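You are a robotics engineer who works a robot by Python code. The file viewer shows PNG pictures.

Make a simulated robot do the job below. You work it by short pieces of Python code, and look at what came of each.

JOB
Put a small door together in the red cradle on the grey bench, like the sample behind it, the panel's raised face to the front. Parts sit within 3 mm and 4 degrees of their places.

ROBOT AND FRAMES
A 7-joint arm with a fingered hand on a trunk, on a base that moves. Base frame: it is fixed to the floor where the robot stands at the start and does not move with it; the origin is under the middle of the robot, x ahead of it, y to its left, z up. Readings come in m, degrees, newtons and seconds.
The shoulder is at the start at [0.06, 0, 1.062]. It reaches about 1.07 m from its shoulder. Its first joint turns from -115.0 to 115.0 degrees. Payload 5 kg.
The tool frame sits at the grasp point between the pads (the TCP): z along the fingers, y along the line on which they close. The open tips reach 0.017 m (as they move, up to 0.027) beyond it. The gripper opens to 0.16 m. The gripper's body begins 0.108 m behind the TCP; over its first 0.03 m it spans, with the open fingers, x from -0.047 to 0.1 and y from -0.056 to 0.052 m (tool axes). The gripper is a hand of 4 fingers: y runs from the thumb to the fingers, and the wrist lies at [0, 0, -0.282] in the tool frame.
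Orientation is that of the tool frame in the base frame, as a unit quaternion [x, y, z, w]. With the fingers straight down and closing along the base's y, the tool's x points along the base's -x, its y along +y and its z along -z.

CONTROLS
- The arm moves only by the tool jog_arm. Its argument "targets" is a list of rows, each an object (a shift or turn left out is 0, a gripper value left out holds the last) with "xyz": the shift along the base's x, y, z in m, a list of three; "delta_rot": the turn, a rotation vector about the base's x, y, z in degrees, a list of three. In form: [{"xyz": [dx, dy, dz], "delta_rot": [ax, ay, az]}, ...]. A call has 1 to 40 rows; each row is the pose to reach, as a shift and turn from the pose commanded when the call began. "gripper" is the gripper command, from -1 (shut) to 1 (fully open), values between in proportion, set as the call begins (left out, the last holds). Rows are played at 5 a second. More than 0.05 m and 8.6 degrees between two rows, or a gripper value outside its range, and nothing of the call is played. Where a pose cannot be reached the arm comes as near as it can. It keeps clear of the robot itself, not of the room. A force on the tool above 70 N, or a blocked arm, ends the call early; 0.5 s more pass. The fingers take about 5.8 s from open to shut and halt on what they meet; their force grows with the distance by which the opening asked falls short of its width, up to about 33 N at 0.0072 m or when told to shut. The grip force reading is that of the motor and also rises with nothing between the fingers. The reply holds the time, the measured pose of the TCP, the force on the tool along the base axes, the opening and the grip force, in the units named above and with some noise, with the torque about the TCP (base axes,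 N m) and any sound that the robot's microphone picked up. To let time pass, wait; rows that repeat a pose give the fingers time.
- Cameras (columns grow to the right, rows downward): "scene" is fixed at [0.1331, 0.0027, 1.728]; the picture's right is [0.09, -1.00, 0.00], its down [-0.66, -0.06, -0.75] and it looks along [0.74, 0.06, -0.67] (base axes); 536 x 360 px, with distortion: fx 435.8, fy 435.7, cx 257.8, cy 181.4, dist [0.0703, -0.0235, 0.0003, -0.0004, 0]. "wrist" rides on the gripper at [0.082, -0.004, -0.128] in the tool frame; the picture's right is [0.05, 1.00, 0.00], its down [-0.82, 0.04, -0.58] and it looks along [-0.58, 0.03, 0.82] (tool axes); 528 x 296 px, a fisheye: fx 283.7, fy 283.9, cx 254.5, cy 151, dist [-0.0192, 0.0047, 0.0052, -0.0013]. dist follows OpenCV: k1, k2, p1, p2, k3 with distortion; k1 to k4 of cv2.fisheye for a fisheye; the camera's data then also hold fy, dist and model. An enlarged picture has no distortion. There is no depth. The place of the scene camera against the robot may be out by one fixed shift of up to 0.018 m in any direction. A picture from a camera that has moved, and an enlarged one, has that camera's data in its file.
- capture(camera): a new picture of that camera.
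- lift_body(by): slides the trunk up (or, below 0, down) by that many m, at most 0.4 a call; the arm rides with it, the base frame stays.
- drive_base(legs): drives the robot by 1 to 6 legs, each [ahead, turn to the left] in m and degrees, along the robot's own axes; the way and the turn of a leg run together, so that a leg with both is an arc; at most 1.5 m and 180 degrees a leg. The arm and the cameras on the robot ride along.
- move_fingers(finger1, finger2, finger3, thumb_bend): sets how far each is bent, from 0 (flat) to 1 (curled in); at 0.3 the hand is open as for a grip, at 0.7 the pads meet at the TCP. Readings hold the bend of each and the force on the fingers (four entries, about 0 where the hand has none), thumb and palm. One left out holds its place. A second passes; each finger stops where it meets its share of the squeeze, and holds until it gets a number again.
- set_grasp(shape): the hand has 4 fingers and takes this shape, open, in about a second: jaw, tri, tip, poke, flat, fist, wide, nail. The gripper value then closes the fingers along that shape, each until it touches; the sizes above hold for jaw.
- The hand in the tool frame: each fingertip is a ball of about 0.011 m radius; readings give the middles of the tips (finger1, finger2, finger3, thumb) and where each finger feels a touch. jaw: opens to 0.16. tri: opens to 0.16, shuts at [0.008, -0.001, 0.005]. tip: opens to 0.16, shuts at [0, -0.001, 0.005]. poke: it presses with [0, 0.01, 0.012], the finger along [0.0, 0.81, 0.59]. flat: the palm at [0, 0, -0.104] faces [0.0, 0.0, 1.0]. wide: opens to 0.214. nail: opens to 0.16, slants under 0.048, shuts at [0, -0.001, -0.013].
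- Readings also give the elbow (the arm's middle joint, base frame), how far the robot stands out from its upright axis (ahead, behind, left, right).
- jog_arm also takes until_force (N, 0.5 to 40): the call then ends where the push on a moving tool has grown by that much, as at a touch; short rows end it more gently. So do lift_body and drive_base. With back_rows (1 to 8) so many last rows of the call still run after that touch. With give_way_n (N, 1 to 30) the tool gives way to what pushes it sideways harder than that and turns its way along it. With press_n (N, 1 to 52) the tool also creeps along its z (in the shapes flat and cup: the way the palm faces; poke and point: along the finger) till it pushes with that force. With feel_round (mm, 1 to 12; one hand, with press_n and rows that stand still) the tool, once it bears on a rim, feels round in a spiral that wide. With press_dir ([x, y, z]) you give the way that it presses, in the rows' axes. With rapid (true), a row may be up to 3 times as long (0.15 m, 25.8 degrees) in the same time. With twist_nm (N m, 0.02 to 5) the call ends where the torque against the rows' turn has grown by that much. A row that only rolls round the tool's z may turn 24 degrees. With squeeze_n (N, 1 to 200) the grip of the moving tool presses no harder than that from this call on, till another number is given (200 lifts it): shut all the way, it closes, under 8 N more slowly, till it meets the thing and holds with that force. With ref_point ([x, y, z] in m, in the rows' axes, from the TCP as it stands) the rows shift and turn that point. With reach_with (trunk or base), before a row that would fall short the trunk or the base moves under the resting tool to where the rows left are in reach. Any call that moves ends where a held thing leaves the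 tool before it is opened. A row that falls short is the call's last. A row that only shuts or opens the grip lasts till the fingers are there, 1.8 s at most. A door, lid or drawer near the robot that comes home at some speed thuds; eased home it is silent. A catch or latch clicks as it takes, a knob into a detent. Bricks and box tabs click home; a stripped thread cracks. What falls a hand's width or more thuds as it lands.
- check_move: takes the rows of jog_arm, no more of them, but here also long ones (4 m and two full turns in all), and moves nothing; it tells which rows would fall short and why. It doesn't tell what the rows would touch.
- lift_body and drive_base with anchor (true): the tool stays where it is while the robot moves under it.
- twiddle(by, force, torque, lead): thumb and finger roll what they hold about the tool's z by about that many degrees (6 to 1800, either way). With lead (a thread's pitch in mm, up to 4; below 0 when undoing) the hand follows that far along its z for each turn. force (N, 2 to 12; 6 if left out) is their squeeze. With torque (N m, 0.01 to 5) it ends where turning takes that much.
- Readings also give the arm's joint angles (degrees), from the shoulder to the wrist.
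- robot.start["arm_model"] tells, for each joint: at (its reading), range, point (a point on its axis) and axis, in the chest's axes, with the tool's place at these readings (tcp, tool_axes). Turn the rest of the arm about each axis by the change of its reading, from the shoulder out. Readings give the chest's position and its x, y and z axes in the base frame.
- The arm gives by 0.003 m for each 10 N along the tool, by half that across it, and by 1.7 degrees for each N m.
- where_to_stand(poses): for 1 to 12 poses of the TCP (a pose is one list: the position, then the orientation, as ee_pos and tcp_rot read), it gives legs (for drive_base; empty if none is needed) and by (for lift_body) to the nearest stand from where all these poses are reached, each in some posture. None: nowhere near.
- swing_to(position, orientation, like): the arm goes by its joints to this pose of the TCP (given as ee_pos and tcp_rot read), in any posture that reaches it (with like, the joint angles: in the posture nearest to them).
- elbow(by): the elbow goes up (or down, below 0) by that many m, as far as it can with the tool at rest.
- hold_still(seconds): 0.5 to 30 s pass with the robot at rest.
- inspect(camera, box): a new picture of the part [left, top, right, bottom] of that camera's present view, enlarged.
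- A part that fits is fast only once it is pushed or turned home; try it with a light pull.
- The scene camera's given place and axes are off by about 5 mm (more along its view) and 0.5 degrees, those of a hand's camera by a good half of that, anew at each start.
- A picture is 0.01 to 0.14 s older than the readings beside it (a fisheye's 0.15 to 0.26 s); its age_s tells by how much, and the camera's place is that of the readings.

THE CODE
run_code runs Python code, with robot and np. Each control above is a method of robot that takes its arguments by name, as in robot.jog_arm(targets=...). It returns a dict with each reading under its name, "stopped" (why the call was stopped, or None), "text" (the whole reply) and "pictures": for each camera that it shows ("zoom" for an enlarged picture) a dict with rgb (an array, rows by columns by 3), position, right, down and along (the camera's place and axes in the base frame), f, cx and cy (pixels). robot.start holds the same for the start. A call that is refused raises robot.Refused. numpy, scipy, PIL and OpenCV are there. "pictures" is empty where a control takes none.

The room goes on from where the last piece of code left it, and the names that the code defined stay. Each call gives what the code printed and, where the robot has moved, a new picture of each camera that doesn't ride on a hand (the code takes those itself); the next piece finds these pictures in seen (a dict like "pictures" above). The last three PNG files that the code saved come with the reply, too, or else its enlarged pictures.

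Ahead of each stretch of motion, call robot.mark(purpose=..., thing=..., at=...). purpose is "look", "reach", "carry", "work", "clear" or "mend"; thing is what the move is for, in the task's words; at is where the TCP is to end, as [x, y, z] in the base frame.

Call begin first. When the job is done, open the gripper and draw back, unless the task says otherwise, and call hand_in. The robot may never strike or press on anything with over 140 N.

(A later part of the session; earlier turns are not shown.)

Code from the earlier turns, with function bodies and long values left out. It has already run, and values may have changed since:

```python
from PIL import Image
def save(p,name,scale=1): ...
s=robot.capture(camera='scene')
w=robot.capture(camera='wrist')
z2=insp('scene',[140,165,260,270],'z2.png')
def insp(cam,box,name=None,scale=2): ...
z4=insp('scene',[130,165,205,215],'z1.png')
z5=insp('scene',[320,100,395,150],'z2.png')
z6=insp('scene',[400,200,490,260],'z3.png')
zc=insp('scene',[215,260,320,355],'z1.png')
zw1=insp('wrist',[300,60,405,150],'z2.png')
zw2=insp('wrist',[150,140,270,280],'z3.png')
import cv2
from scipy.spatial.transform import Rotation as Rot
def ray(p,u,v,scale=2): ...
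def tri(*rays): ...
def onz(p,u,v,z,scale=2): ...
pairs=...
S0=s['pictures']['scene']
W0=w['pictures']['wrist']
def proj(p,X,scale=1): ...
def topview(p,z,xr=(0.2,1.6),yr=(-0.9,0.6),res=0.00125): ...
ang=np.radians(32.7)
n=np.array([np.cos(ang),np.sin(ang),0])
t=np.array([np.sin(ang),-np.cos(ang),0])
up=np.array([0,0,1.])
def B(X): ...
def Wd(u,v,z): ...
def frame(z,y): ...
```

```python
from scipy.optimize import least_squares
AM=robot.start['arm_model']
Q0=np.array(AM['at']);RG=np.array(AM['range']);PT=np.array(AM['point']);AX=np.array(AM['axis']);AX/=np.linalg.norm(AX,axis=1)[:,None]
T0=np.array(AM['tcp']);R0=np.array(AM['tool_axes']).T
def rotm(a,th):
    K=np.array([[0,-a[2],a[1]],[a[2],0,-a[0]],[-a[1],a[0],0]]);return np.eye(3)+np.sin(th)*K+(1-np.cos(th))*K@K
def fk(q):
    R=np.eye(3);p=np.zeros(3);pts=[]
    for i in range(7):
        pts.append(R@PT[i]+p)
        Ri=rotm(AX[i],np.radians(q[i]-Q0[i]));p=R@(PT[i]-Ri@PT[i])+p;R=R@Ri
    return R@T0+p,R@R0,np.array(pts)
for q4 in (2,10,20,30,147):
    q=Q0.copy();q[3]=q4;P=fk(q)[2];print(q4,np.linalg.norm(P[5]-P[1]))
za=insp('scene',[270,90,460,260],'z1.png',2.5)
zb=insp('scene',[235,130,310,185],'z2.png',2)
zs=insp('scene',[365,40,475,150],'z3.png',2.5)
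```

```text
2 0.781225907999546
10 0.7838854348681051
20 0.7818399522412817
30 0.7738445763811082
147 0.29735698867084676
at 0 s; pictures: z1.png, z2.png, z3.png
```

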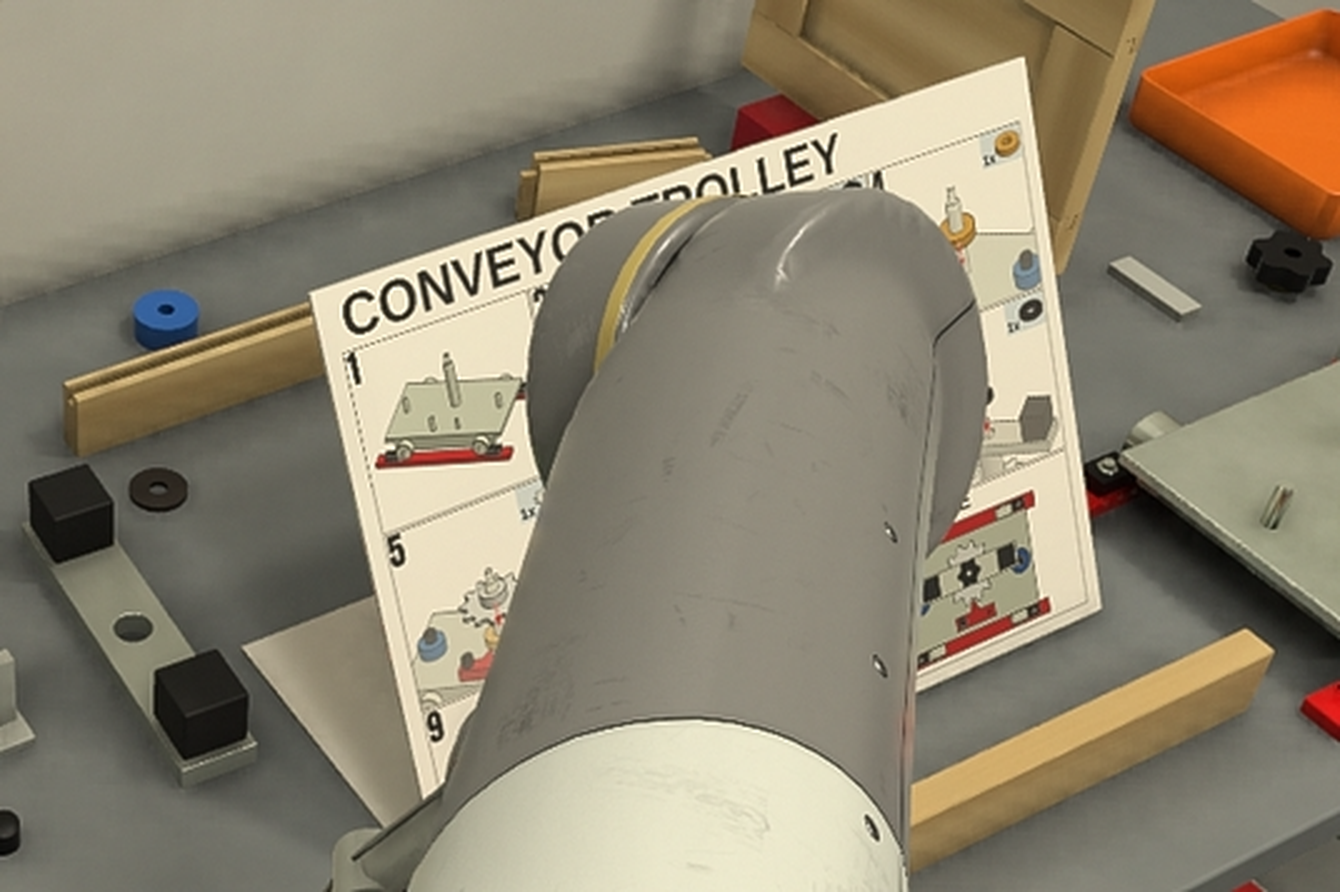

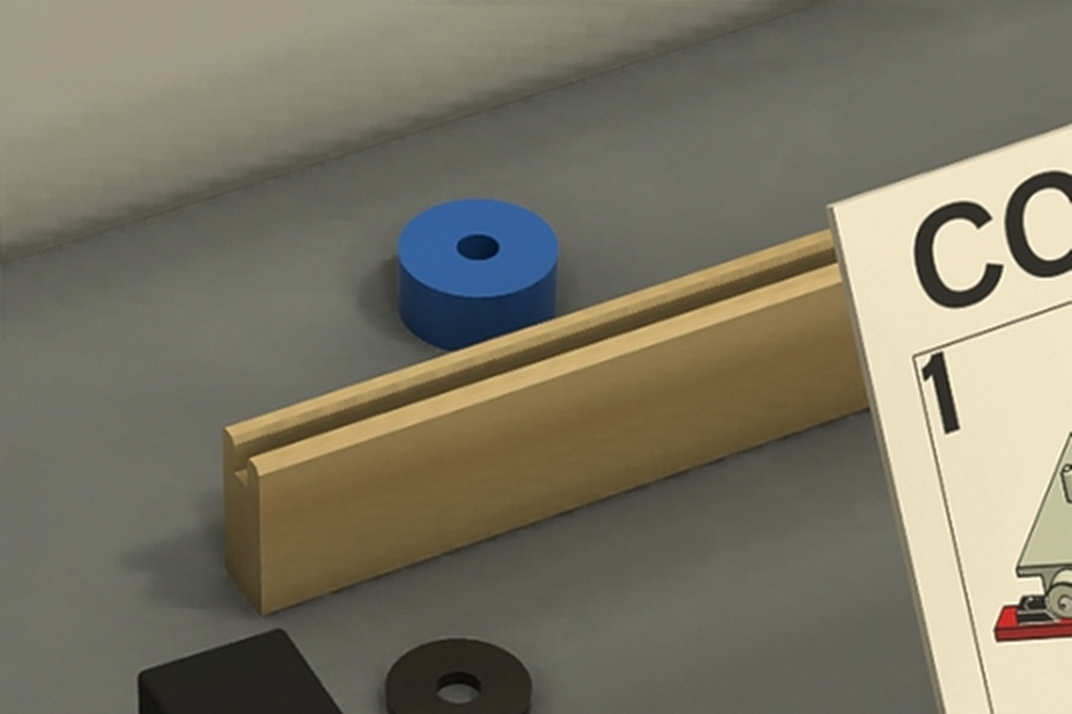

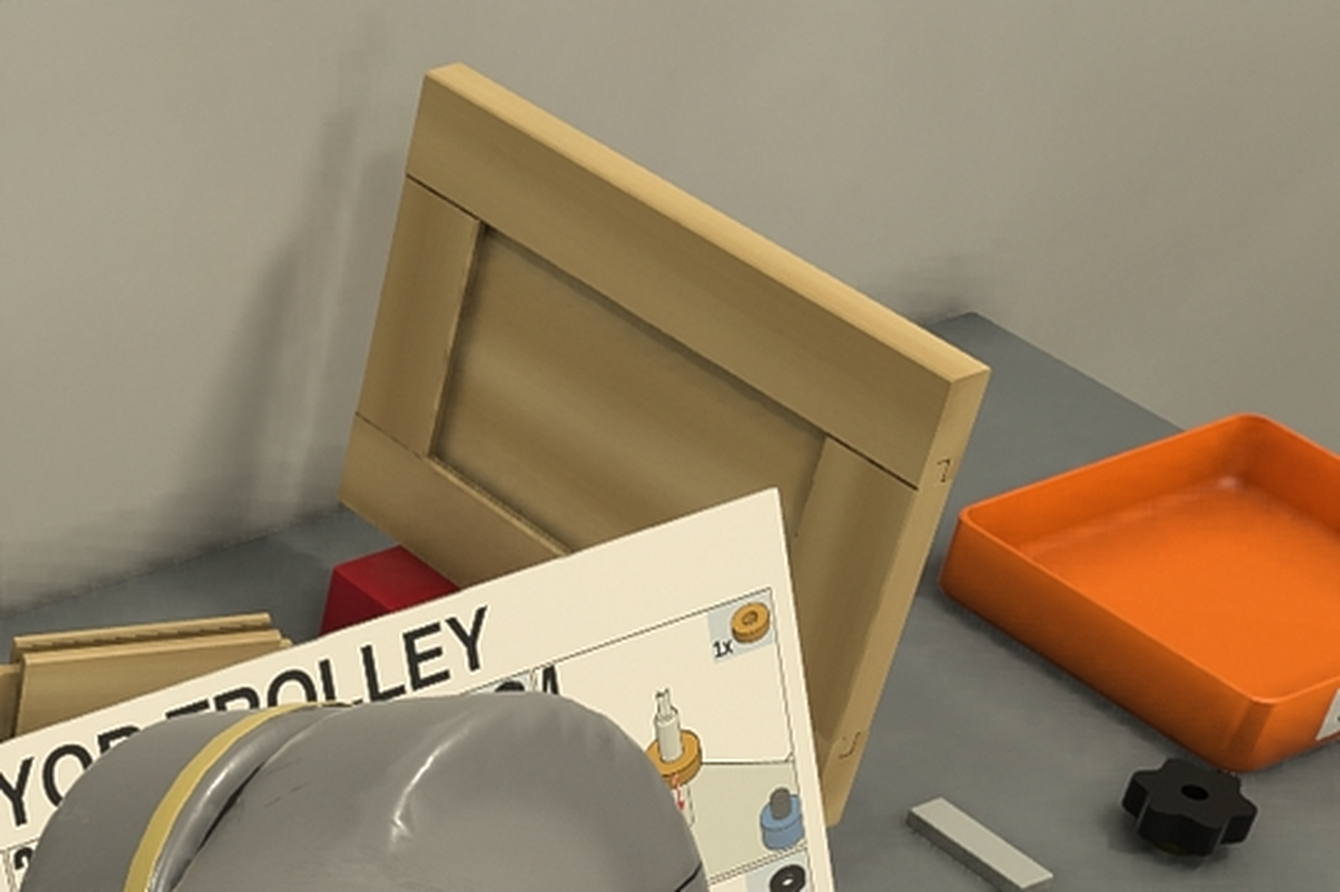

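```python
ZB=0.872
def onplane(p,u,v,nrm,d0,scale=2):
    o,d=ray(p,u,v,scale); return o+d*(d0-o@nrm)/(d@nrm)
def above(p,u,v,X,scale=2):
    return tri(ray(p,u,v,scale),(np.array(X),up))
# sign
bl=onz(zw2,861,325,ZB);br=onz(za,1102,608,ZB,2.5);print('sign bl',B(bl),'br',B(br),'foot',B(onz(za,243,648,ZB,2.5)))
print('sign tl',B(onplane(za,311,293,t,bl@t,2.5)),'tr',B(onplane(za,1024,57,t,br@t,2.5)))
a=onz(zb,262,614,ZB);print('A front left bottom',B(a),B(above(zb,259,460,a)[0]), 'back',B(onz(zb,226,568,ZB)), 'along',B(onz(zb,866,408,ZB)))
print('blue',B(onz(zb,478,247,ZB+0.02)),'washer',B(onz(zb,458,688,ZB+.003)))
b=onz(z6,903,307,ZB);print('B right front bottom',B(b),B(above(z6,966,173,b)[0]),B(onz(z6,903,120,ZB+.045)),'left',B(onz(zw2,215,322,ZB)),B(onz(zw2,165,437,ZB+.045)),B(onz(zw2,213,479,ZB+.045)))
print('S1',[B(onz(z4,*q,ZB+.045)) for q in((343,203),(430,173),(541,529),(630,498))])
print('S2',[B(onz(z5,*q,ZB+.045)) for q in((261,272),(704,231),(279,308),(724,267))])
print('wall',B(onz(z4,0,247,ZB)),B(onz(z4,770,0,ZB)),B(onz(zs,973,312,ZB,2.5)))
for h in (0.22,0.24,0.26):
    print('sample top',h,[B(onz(zs,*q,ZB+h,2.5)) for q in((426,73),(949,382))],B(onz(zs,339,499,ZB+h-0.2,2.5)),B(onz(zs,333,567,ZB+h-0.2,2.5)))
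print('rack',[B(onz(z2,*q,ZB,1)) for q in((141,332),(415,225))])
print('edge',B(onz(W0,1040,45,ZB,2.5)),B(onz(W0,300,428,ZB,2.5)))
```

```text
sign bl [0.509  0.6172 0.872 ] br [0.9314 0.6317 0.872 ] foot [0.5154 0.817  0.872 ]
sign tl [0.509  0.7682 1.1365] tr [0.9314 0.7806 1.1264]
A front left bottom [0.508  0.9891 0.872 ] [0.5079 0.9892 0.9178] back [0.508  1.0074 0.872 ] along [0.67   0.9886 0.872 ]
blue [0.6053 1.0644 0.892 ] washer [0.534 0.943 0.875]
B right front bottom [0.9404 0.5434 0.872 ] [0.9403 0.5435 0.9144] [0.9381 0.56   0.917 ] left [0.657  0.5316 0.872 ] [0.6542 0.529  0.917 ] [0.6539 0.5462 0.917 ]
S1 [array([0.2396, 1.0625, 0.917 ]), array([0.2576, 1.0632, 0.917 ]), array([0.244 , 0.9569, 0.917 ]), array([0.2614, 0.9571, 0.917 ])]
S2 [array([0.8731, 1.0707, 0.917 ]), array([0.9753, 1.0365, 0.917 ]), array([0.868 , 1.0565, 0.917 ]), array([0.9698, 1.0222, 0.917 ])]
wall [0.1823 1.1347 0.872 ] [0.3509 1.1364 0.872 ] [1.4994 1.1403 0.872 ]
sample top 0.22 [array([1.0865, 1.1225, 1.092 ]), array([1.086 , 0.8437, 1.092 ])] [1.0893 1.1239 0.892 ] [1.0513 1.0814 0.892 ]
sample top 0.24 [array([1.0546, 1.0908, 1.112 ]), array([1.0541, 0.8207, 1.112 ])] [1.0649 1.0997 0.912 ] [1.0278 1.0583 0.912 ]
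sample top 0.26 [array([1.0226, 1.0591, 1.132 ]), array([1.0221, 0.7977, 1.132 ])] [1.0405 1.0755 0.932 ] [1.0044 1.0351 0.932 ]
rack [array([0.1733, 0.8081, 0.872 ]), array([0.3922, 0.8085, 0.872 ])]
edge [0.1557 0.4607 0.872 ] [0.7054 0.4642 0.872 ]
at 0 s; pictures: none, as the robot has not moved
```

```python
zl=insp('scene',[400,235,536,345],'z1.png',2.5)
zl2=insp('wrist',[100,0,430,170],'z2.png',2.5)
print('leg bottom',B(onz(S0,1255,795,0,2.5)))
for z in (0.3,0.4,0.5,0.6):
    print(z,B(onz(S0,1325,705,z,2.5)),B(onz(S0,1050,865,z,2.5)),B(onz(W0,800,30,z,2.5)),B(onz(W0,500,190,z,2.5)))
```

```text
leg bottom [1.4947 0.5519 0.    ]
0.3 [1.4698 0.5345 0.3   ] [0.9123 0.5268 0.3   ] [0.2052 0.5203 0.3   ] [0.6746 0.5205 0.3   ]
0.4 [1.3717 0.505  0.4   ] [0.8533 0.4979 0.4   ] [0.2192 0.4991 0.4   ] [0.6388 0.4993 0.4   ]
0.5 [1.2737 0.4755 0.5   ] [0.7943 0.4689 0.5   ] [0.2333 0.4778 0.5   ] [0.6031 0.478  0.5   ]
0.6 [1.1756 0.446  0.6   ] [0.7353 0.44   0.6   ] [0.2473 0.4566 0.6   ] [0.5673 0.4568 0.6   ]
at 0 s; pictures: z1.png, z2.png
```

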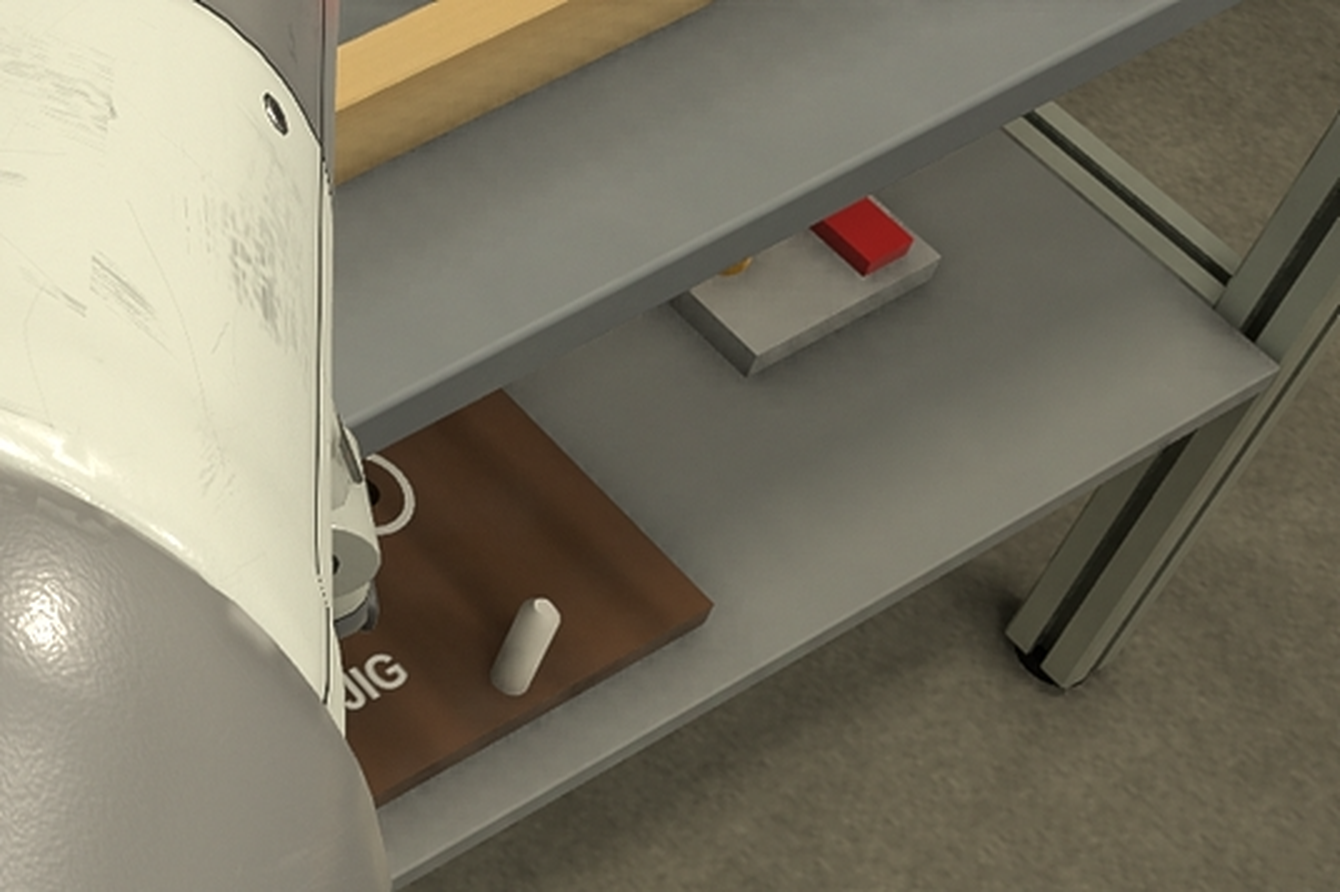

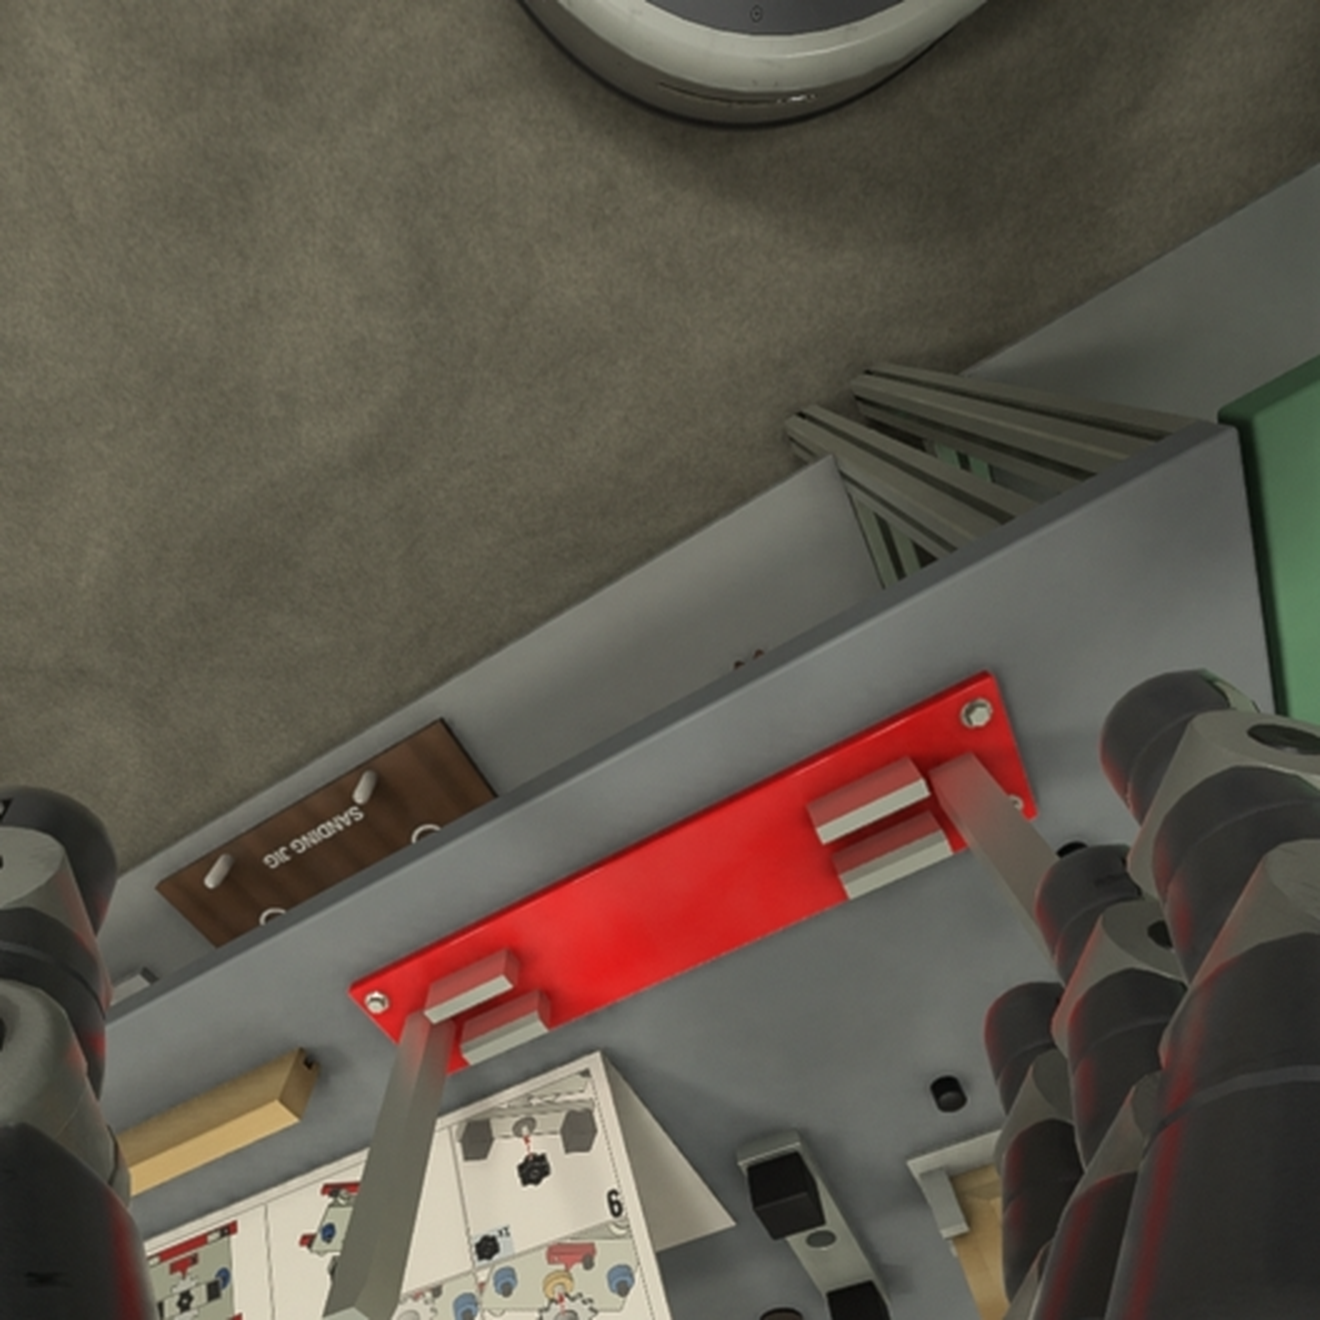

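```python
for name,pts in {'lower':[(527,8),(600,82),(735,128),(830,108),(900,68)],'upper':[(650,3),(700,26),(770,35),(840,24),(900,3)],'shoulder':[(570,8),(650,66),(760,88),(880,62),(970,10)]}.items():
    for z in (0.03,0.1,0.2,0.25,0.3,0.35,0.4):
        X=np.array([onz(zl2,*q,z,2.5) for q in pts]);print(name,z,np.hypot(X[:,0],X[:,1]),np.degrees(np.arctan2(X[:,1],X[:,0])).round())
print(B(tri(ray(zl,713,603,2.5),ray(zl2,157,886,2.5))[0]),tri(ray(zl,713,603,2.5),ray(zl2,157,886,2.5))[1])
print('leg',B(onz(zl,1043,668,0.02,2.5)),B(onz(zl2,795,415,0.02,2.5)))
for z in (0.25,0.28,0.3,0.33):print(z,B(onz(zl,1278,367,z,2.5)),B(onz(zl2,832,456,z,2.5)))
```

```text
lower 0.03 [0.291  0.2895 0.2884 0.2895 0.2923] [-43. -26.   3.  22.  36.]
lower 0.1 [0.2979 0.2991 0.2976 0.2949 0.2934] [-40. -25.   2.  19.  32.]
lower 0.2 [0.3088 0.3131 0.311  0.3041 0.2973] [-37. -23.  -0.  15.  27.]
lower 0.25 [0.3146 0.3201 0.3178 0.3092 0.3003] [-35. -23.  -1.  13.  24.]
lower 0.3 [0.3207 0.3272 0.3247 0.3147 0.3041] [-34. -22.  -2.  11.  21.]
lower 0.35 [0.3269 0.3343 0.3317 0.3206 0.3085] [-32. -21.  -3.   9.  19.]
lower 0.4 [0.3334 0.3414 0.3388 0.3268 0.3135] [-31. -21.  -4.   7.  16.]
upper 0.03 [0.2181 0.2182 0.2225 0.2337 0.2502] [-21.  -8.  10.  27.  40.]
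upper 0.1 [0.2322 0.2323 0.2344 0.2411 0.2524] [-20.  -8.   8.  23.  36.]
upper 0.2 [0.2523 0.2525 0.2522 0.2537 0.2587] [-19.  -9.   4.  18.  29.]
upper 0.25 [0.2625 0.2627 0.2614 0.2608 0.2632] [-19. -10.   3.  15.  25.]
upper 0.3 [0.2726 0.2728 0.2708 0.2685 0.2685] [-19. -10.   1.  13.  22.]
upper 0.35 [0.2827 0.283  0.2803 0.2765 0.2746] [-18. -10.   0.  10.  19.]
upper 0.4 [0.2929 0.2932 0.29   0.285  0.2814] [-18. -11.  -1.   8.  16.]
shoulder 0.03 [0.2625 0.2583 0.2595 0.2777 0.3004] [-37. -17.   8.  33.  50.]
shoulder 0.1 [0.2723 0.2702 0.2696 0.2806 0.2958] [-34. -17.   6.  29.  46.]
shoulder 0.2 [0.287  0.2872 0.2847 0.2871 0.2926] [-32. -16.   3.  24.  39.]
shoulder 0.25 [0.2945 0.2957 0.2925 0.2913 0.2927] [-30. -16.   2.  21.  35.]
shoulder 0.3 [0.3022 0.3043 0.3004 0.2962 0.2938] [-29. -16.   1.  19.  32.]
shoulder 0.35 [0.3101 0.3128 0.3084 0.3016 0.2959] [-28. -16.  -0.  16.  28.]
shoulder 0.4 [0.3181 0.3213 0.3165 0.3076 0.2992] [-27. -16.  -2.  14.  25.]
[1.1135 0.5543 0.3228] [0.008, 0.008]
leg [1.4735 0.5466 0.02  ] [0.186  0.5199 0.02  ]
0.25 [1.5258 0.5504 0.25  ] [0.1959 0.5338 0.25  ]
0.28 [1.4962 0.5416 0.28  ] [0.2002 0.5273 0.28  ]
0.3 [1.4765 0.5356 0.3   ] [0.2031 0.523  0.3   ]
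0.33 [1.447  0.5268 0.33  ] [0.2073 0.5165 0.33  ]
at 0 s; pictures: none, as the robot has not moved
```

```python
zl3=insp('wrist',[0,0,240,110],'z1.png',2)
print([B(onz(zl3,*q,0)).round(2) for q in((0,0),(528,0),(1055,0),(0,528),(0,1055))])
def chest(u,v,hdg,z):
    # hdg: turn to the left of facing the bench
    return Wd(u,v,z),Rot.from_euler('z',np.degrees(ang)+hdg,degrees=True).as_matrix()
def ik(P,R,ch,q0,wq=1e-4):
    Pc=ch[1].T@(P-ch[0]);Rc=ch[1].T@R
    def f(q):
        p,r,_=fk(q);return np.r_[(p-Pc)*10,Rot.from_matrix(r@Rc.T).as_rotvec()*2,(q-q0)*wq]
    s=least_squares(f,np.clip(q0,RG[:,0]+.01,RG[:,1]-.01),bounds=(RG[:,0],RG[:,1]))
    return s.x,np.linalg.norm(s.fun[:6])
def track(poses,ch,q0,steps=12,verbose=True):
    q=np.array(q0,float);p,r,_=fk(q);P0=ch[1]@p+ch[0];Rr=Rot.from_matrix(ch[1]@r);out=[]
    for P,R in poses:
        rv=(R*Rr.inv()).as_rotvec();worst=0
        for s_ in np.linspace(0,1,steps+1)[1:]:
            q,e=ik(P0+(P-P0)*s_,(Rot.from_rotvec(rv*s_)*Rr).as_matrix(),ch,q);worst=max(worst,e);out.append(q)
        pts=fk(q)[2]@ch[1].T+ch[0]
        if verbose: print(B(P).round(3),q.round(0),'err %.3f'%worst,'elbow',B(pts[3]).round(2),'wrist',B(pts[5]).round(2))
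        P0,Rr=P,R
    return out
ch=chest(0.85,0.205,0,1.31)
for sg in (1,-1):
    print('y =',sg,'n')
    R=frame(-up,sg*n)
    t2=0.948*t-0.318*n;n2=0.318*t+0.948*n;b=np.radians(25)
    R2=frame(-(np.sin(b)*t2+np.cos(b)*up),sg*n2);R3=frame(-(np.sin(b)*up-np.cos(b)*t),sg*n)
    track([(Wd(.65,.99,1.1),R),(Wd(.65,.99,.9),R),(Wd(.65,.95,1.2),R),(Wd(.435,.55,1.2),R),(Wd(.435,.55,.91),R),(Wd(.435,.55,1.2),R),(Wd(.93,1.0,1.2),R2),(Wd(.93,1.035,.9),R2),(Wd(.9,.95,1.2),R2),(Wd(.55,.55,1.2),R3),(Wd(.55,.55,.99),R3)],ch,Q0)
```

```text
[array([ 1.22, -0.6 ,  0.  ]), array([ 0.71, -0.3 ,  0.  ]), array([ 0.2 , -0.01, -0.  ]), array([ 1.88, -0.36,  0.  ]), array([3.34, 0.14, 0.  ])]
y = 1 n
[0.65 0.99 1.1 ] [-21.  64. -16.  43. -12.  89. -16.] err 0.000 elbow [0.73 0.61 1.45] wrist [0.65 0.99 1.38]
[0.65 0.99 0.9 ] [-20.  81. -13.  38.  -6.  73. -10.] err 0.000 elbow [0.73 0.63 1.33] wrist [0.65 0.99 1.18]
[0.65 0.95 1.2 ] [-24.  51. -16.  53. -15.  93. -17.] err 0.000 elbow [0.73 0.57 1.53] wrist [0.65 0.95 1.48]
[0.435 0.55  1.2  ] [-65.  18. -11. 106. -14.  66.  34.] err 0.000 elbow [0.71 0.34 1.67] wrist [0.43 0.55 1.48]
[0.435 0.55  0.91 ] [-60.  48.  -5. 109.   3.  27.  41.] err 0.000 elbow [0.58 0.43 1.54] wrist [0.43 0.55 1.19]
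[0.435 0.55  1.2  ] [-64.  18. -11. 106. -14.  66.  34.] err 0.000 elbow [0.71 0.34 1.67] wrist [0.43 0.55 1.48]
[0.93 1.   1.2 ] [  8.  54. -17.  51.  11.  95. -37.] err 0.000 elbow [0.91 0.59 1.51] wrist [1.04 0.96 1.46]
[0.93  1.035 0.9  ] [ 11.  86. -14.  31.  21.  78. -34.] err 0.000 elbow [0.93 0.64 1.3 ] wrist [1.04 1.   1.16]
[0.9  0.95 1.2 ] [  5.  43. -16.  70.  14.  84. -36.] err 0.000 elbow [0.88 0.56 1.57] wrist [1.01 0.91 1.46]
[0.55 0.55 1.2 ] [-81.  49. -27.  86. -63. 131.   8.] err 0.000 elbow [0.54 0.33 1.54] wrist [0.29 0.55 1.32]
[0.55 0.55 0.99] [-75.  71. -19.  78. -47. 112.  28.] err 0.000 elbow [0.49 0.37 1.4 ] wrist [0.29 0.55 1.11]
y = -1 n
[0.65 0.99 1.1 ] [   6.   72.   63.   49.  -90.   97. -172.] err 0.086 elbow [0.86 0.64 1.41] wrist [0.65 0.98 1.38]
[0.65 0.99 0.9 ] [   1.   90.   60.   38.  -91.   85. -172.] err 0.069 elbow [0.83 0.65 1.29] wrist [0.65 0.99 1.18]
[0.65 0.95 1.2 ] [  11.   63.   68.   57.  -90.  105. -172.] err 0.070 elbow [0.88 0.62 1.47] wrist [0.65 0.94 1.48]
[0.435 0.55  1.2  ] [   3.   55.   88.  106.  -85.   95. -109.] err 0.000 elbow [0.83 0.58 1.53] wrist [0.44 0.55 1.48]
[0.435 0.55  0.91 ] [  -6.   78.   64.  109. -106.   73.  -89.] err 0.000 elbow [0.77 0.64 1.38] wrist [0.44 0.55 1.19]
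[0.435 0.55  1.2  ] [   3.   55.   88.  106.  -85.   95. -109.] err 0.000 elbow [0.83 0.58 1.53] wrist [0.44 0.55 1.48]
[0.93 1.   1.2 ] [  47.   77.   91.   61.  -90.   96. -172.] err 0.182 elbow [1.1  0.55 1.4 ] wrist [1.03 0.94 1.45]
[0.93  1.035 0.9  ] [  39.   98.   79.   51.  -90.   72. -172.] err 0.245 elbow [1.06 0.58 1.25] wrist [1.02 0.97 1.16]
[0.9  0.95 1.2 ] [  51.   76.   92.   70.  -87.   96. -171.] err 0.204 elbow [1.11 0.53 1.4 ] wrist [1.01 0.91 1.46]
[0.55 0.55 1.2 ] [ -41.   51.   32.   86. -110.  161. -168.] err 0.000 elbow [0.62 0.49 1.53] wrist [0.29 0.55 1.32]
[0.55 0.55 0.99] [ -36.   79.   43.   78. -115.  148. -143.] err 0.000 elbow [0.6  0.56 1.36] wrist [0.29 0.55 1.11]
at 0 s; pictures: z1.png
```

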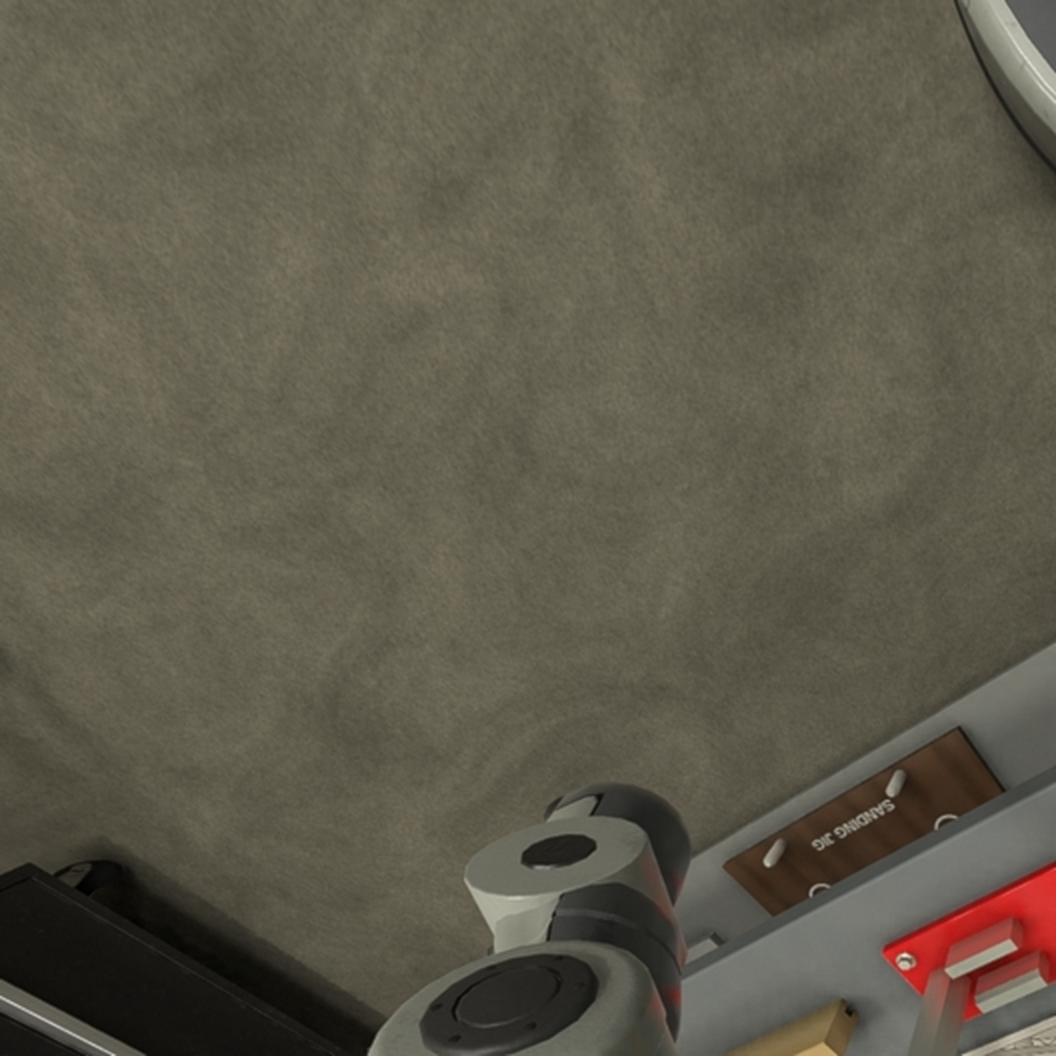

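```python
zw3=insp('wrist',[270,190,380,296])
robot.mark(purpose='reach',thing='bottom rail of the door',at=[float(x) for x in Wd(.65,.99,.90)])
def show(r,keys=('stopped','time_s','ee_pos','tcp_rot','ft_force','moment','finger_gap','gripper_force','finger forces','joint angles','elbow','robot x, y, heading','chest position')):
    print({k:r.get(k) for k in keys}); print('TCP bench',B(r['ee_pos']))
r=robot.lift_body(by=0.25);print(r['text'])
S1p=robot.capture(camera='scene')['pictures']['scene'];W1p=robot.capture(camera='wrist')['pictures']['wrist']
for p in (S1p,W1p):print({k:v for k,v in p.items() if k!='rgb'})
zw4=insp('wrist',[275,40,345,95],'z1.png');zw5=insp('wrist',[170,75,260,145],'z2.png');save(zw3,'z3.png',2)
```

```text
time_s: 3.6
ee_pos: [0.5342, -0.1067, 1.3638]
tcp_rot: [0.0, 1.0, -0.001, 0.0]
ft_force: [0.3, -0.3, -0.1]
moment: [-0.01, -0.01, 0.01]
finger_gap: 0.1599
gripper_force: 0.0
shape: jaw
bend: [0.3, 0.3, 0.3, 0.3]
finger forces: [0.0, 0.1, 0.1, 0.0, 0.1, 0.0]
fingertips: [[0.031, 0.0904, 0.0071], [0.0001, 0.0904, 0.0074], [-0.0299, 0.0899, 0.0069], [0.0001, -0.092, 0.0045]]
joint angles: [6.2, 8.2, -7.3, 94.0, -26.8, 93.1, -131.4]
elbow: [0.154, -0.0179, 1.6873]
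trunk travel left (down, up): [-0.921, 0.069]
robot x, y, heading: [0.0028, -0.0001, -0.2]
stands out: [0.601, 0.302, 0.345, 0.345]
chest position: [0.0005, 0.0005, 1.3118]
chest axes: [[1.0, 0.0, 0.0], [0.0, 1.0, 0.0], [0.0, 0.0, 1.0]]
{'position': array([0.1331, 0.0027, 1.728 ]), 'right': array([ 0.087 , -0.9962,  0.    ]), 'down': array([-0.6629, -0.0579, -0.7465]), 'along': array([ 0.7437,  0.0649, -0.6654]), 'f': 435.8, 'cx': 257.8, 'cy': 181.4, 'fy': 435.7, 'dist': array([ 0.0703, -0.0235,  0.0003, -0.0004,  0.    ]), 'model': 'radial', 'age_s': 0.044}
{'position': array([ 0.4519, -0.1101,  1.4902]), 'right': array([-0.0519,  0.9987,  0.    ]), 'down': array([0.8151, 0.0423, 0.5779]), 'along': array([ 0.577 ,  0.0301, -0.8162]), 'f': 283.7, 'cx': 254.5, 'cy': 151.0, 'fy': 283.9, 'dist': array([-0.0192,  0.0047,  0.0052, -0.0013]), 'model': 'fisheye', 'age_s': 0.229}
at 4 s; pictures: scene, z1.png, z2.png, z3.png
```

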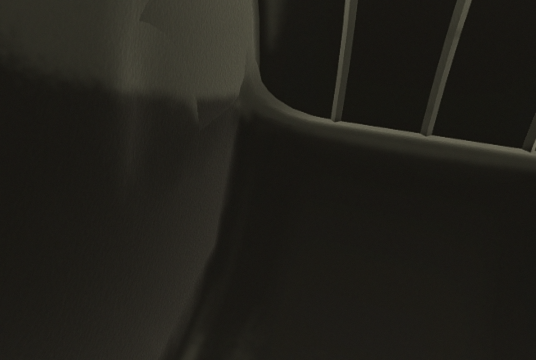

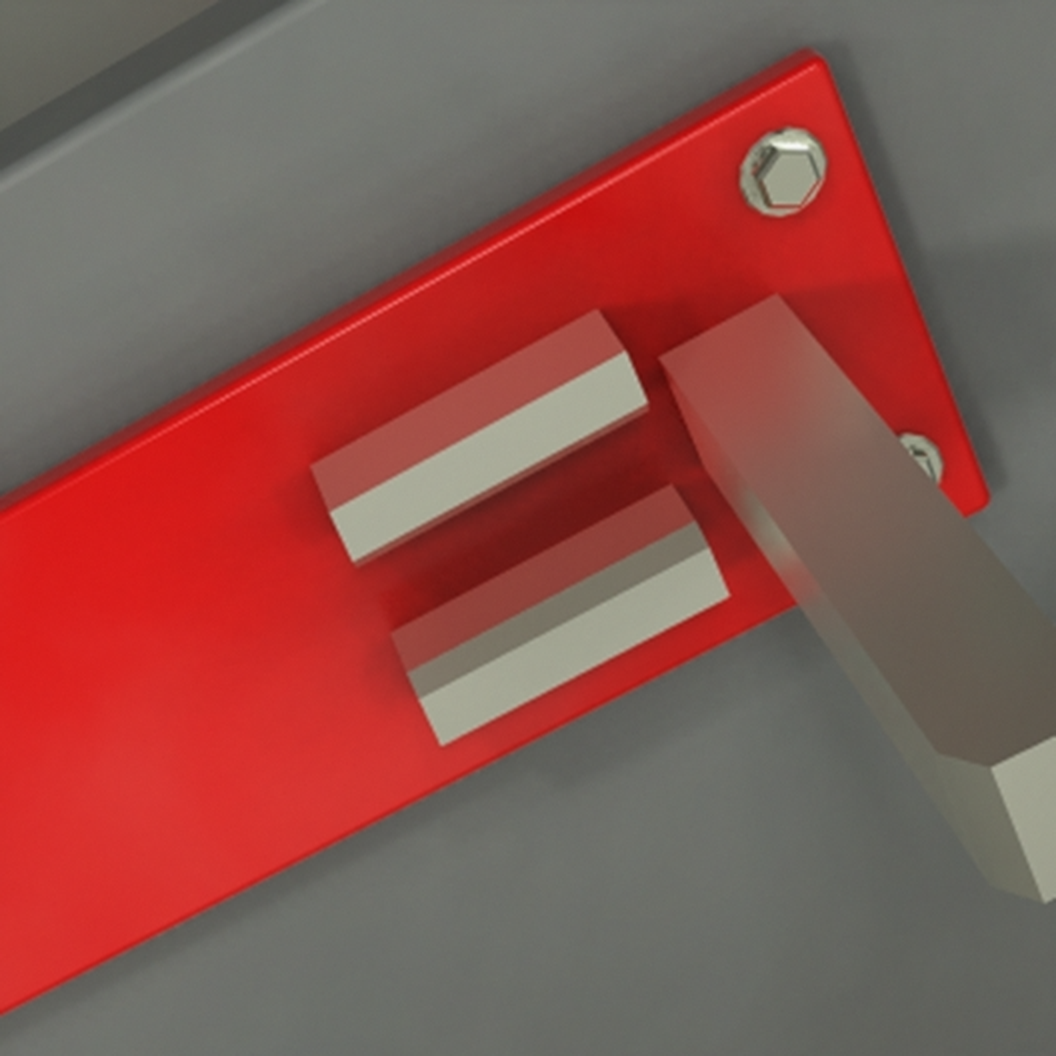

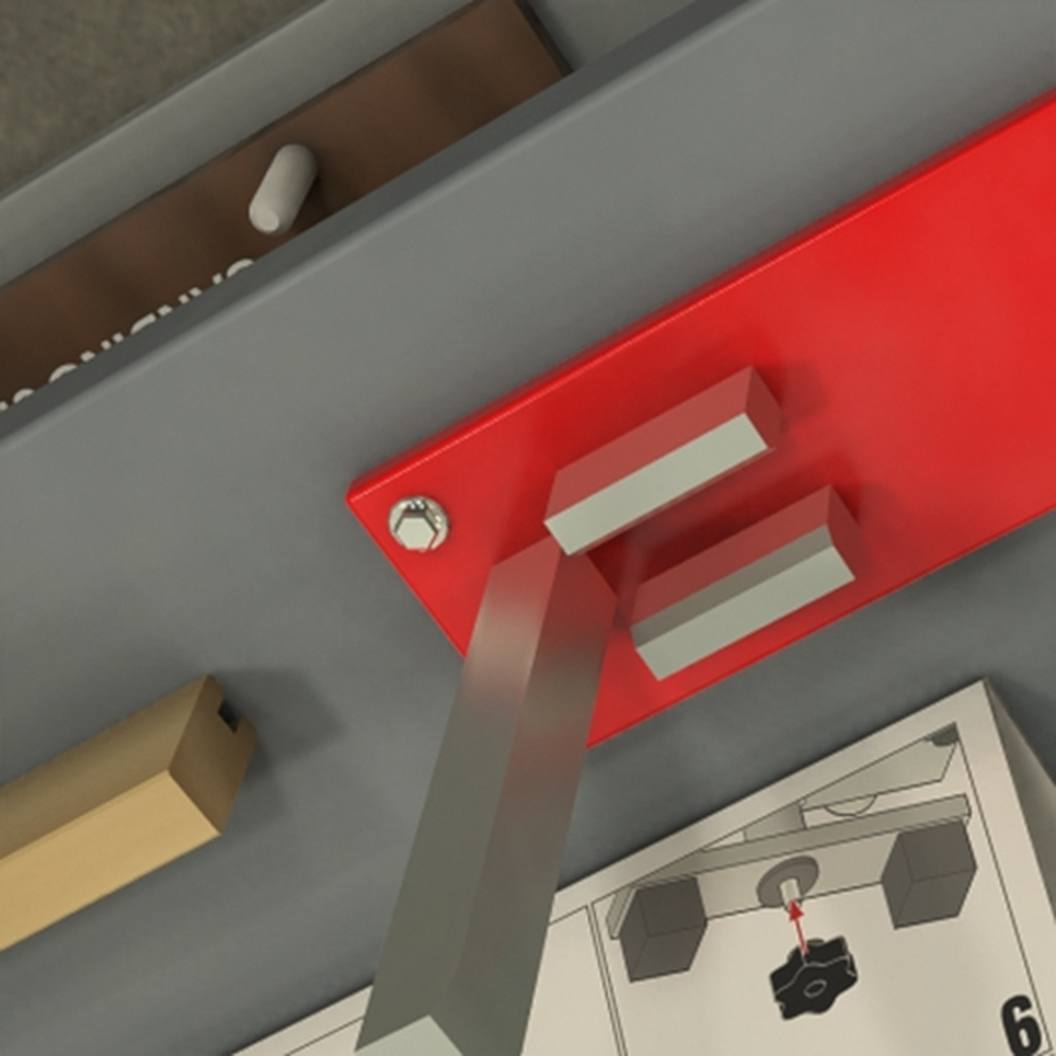

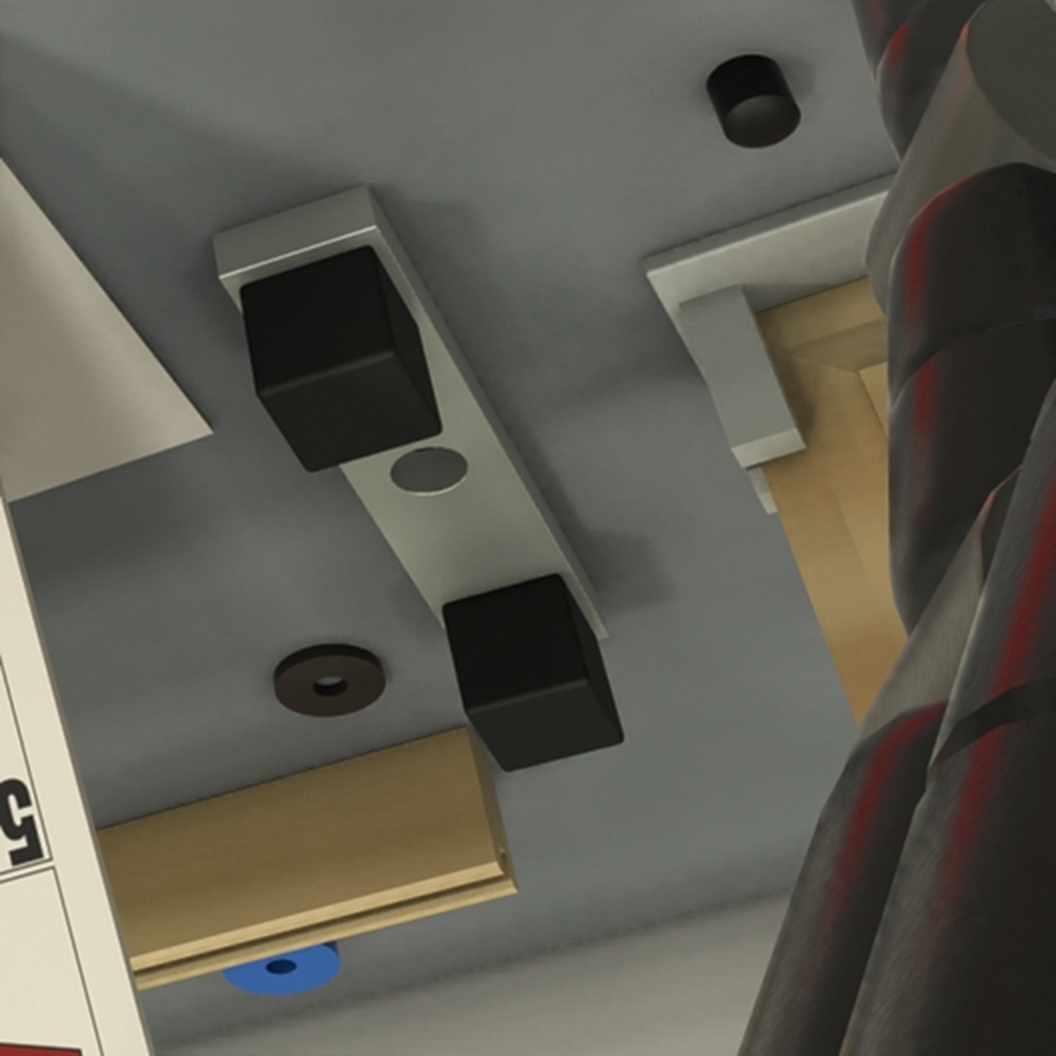

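```python
L={'bolt':((622,385),(789,179)),'post base front outer':((598,480),(778,293)),'post base front inner':((487,534),(660,359)),
'jawF base outer':((432,492),(600,309)),'jawF base inner':((162,622),(310,467)),'jawF top outer':((472,552),(626,351)),'jawF top inner':((188,686),(330,513)),
'jawB top back inner':((278,872),(442,746)),'jawB top back outer':((551,752),(729,596)),'jawB base inner':((226,756),(390,633)),'jawB base outer':((490,636),(674,484)),'plate front top':((659,281),(824,60))}
for k,(a,b) in L.items(): X,e=tri(ray(zw1,*a),ray(zw4,*b));print('L',k,B(X),e)
Rr={'bolt':((376,229),(415,530)),'post base front outer':((442,256),(492,568)),'post base back inner':((549,280),(617,600)),'jawF base inner':((662,107),(752,366)),'jawF base outer':((495,185),(559,470)),'jawF top outer':((479,246),(544,521)),'jawF top inner':((650,166),(744,413)),'jawB top back inner':((749,285),(855,578)),'jawB top back outer':((582,361),(659,680)),'jawB base inner':((731,194),(831,485)),'post top fi':((329,883),(430,1016)),'B top front':((165,437),(168,772)),'B top back':((213,479),(219,835)),'B bot front':((215,322),(211,675)),'sign':((861,325),(986,678))}
for k,(a,b) in Rr.items(): X,e=tri(ray(zw2,*a),ray(zw5,*b));print('R',k,B(X),e)
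save(W1p,'w.png',2.5)
zw6=insp('wrist',[260,130,370,240],'z1.png')
zw7=insp('wrist',[110,100,260,296],'z2.png')
```

```text
L bolt [0.2647 0.5285 0.8706] [0.0001, 0.0001]
L post base front outer [0.2722 0.5451 0.8675] [0.0003, 0.0003]
L post base front inner [0.2921 0.5451 0.8681] [0.0002, 0.0002]
L jawF base outer [0.2975 0.5338 0.8662] [0.0004, 0.0004]
L jawF base inner [0.3478 0.5329 0.8682] [0.0002, 0.0002]
L jawF top outer [0.298  0.533  0.8914] [0.0003, 0.0003]
L jawF top inner [0.3478 0.5329 0.892 ] [0.0003, 0.0003]
L jawB top back inner [0.3478 0.5771 0.8909] [0.0003, 0.0003]
L jawB top back outer [0.2979 0.577  0.8909] [0.0001, 0.0001]
L jawB base inner [0.3478 0.5645 0.8683] [0.0003, 0.0003]
L jawB base outer [0.2976 0.5652 0.8673] [0.0003, 0.0003]
L plate front top [0.2535 0.5161 0.8665] [0.0002, 0.0002]
R bolt [0.6005 0.5281 0.871 ] [0.0003, 0.0003]
R post base front outer [0.5915 0.544  0.8707] [0.0004, 0.0004]
R post base back inner [0.5718 0.564  0.8714] [0.0004, 0.0004]
R jawF base inner [0.5168 0.5329 0.869 ] [0.0001, 0.0001]
R jawF base outer [0.5653 0.5316 0.8711] [0.0005, 0.0005]
R jawF top outer [0.5664 0.5323 0.8932] [0.0004, 0.0004]
R jawF top inner [0.5171 0.5326 0.8927] [0.0004, 0.0004]
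R jawB top back inner [0.5176 0.5773 0.8905] [0.0004, 0.0004]
R jawB top back outer [0.5664 0.576  0.8934] [0.0004, 0.0004]
R jawB base inner [0.517  0.5651 0.8681] [0.0002, 0.0002]
R post top fi [0.5766 0.5449 1.0497] [0.0003, 0.0003]
R B top front [0.6678 0.5383 0.9029] [0.0002, 0.0002]
R B top back [0.6691 0.5573 0.9013] [0.0002, 0.0002]
R B bot front [0.6671 0.5385 0.8602] [0.0002, 0.0002]
R sign [0.514  0.6269 0.8602] [0.0005, 0.0005]
at 4 s; pictures: w.png, z1.png, z2.png
```

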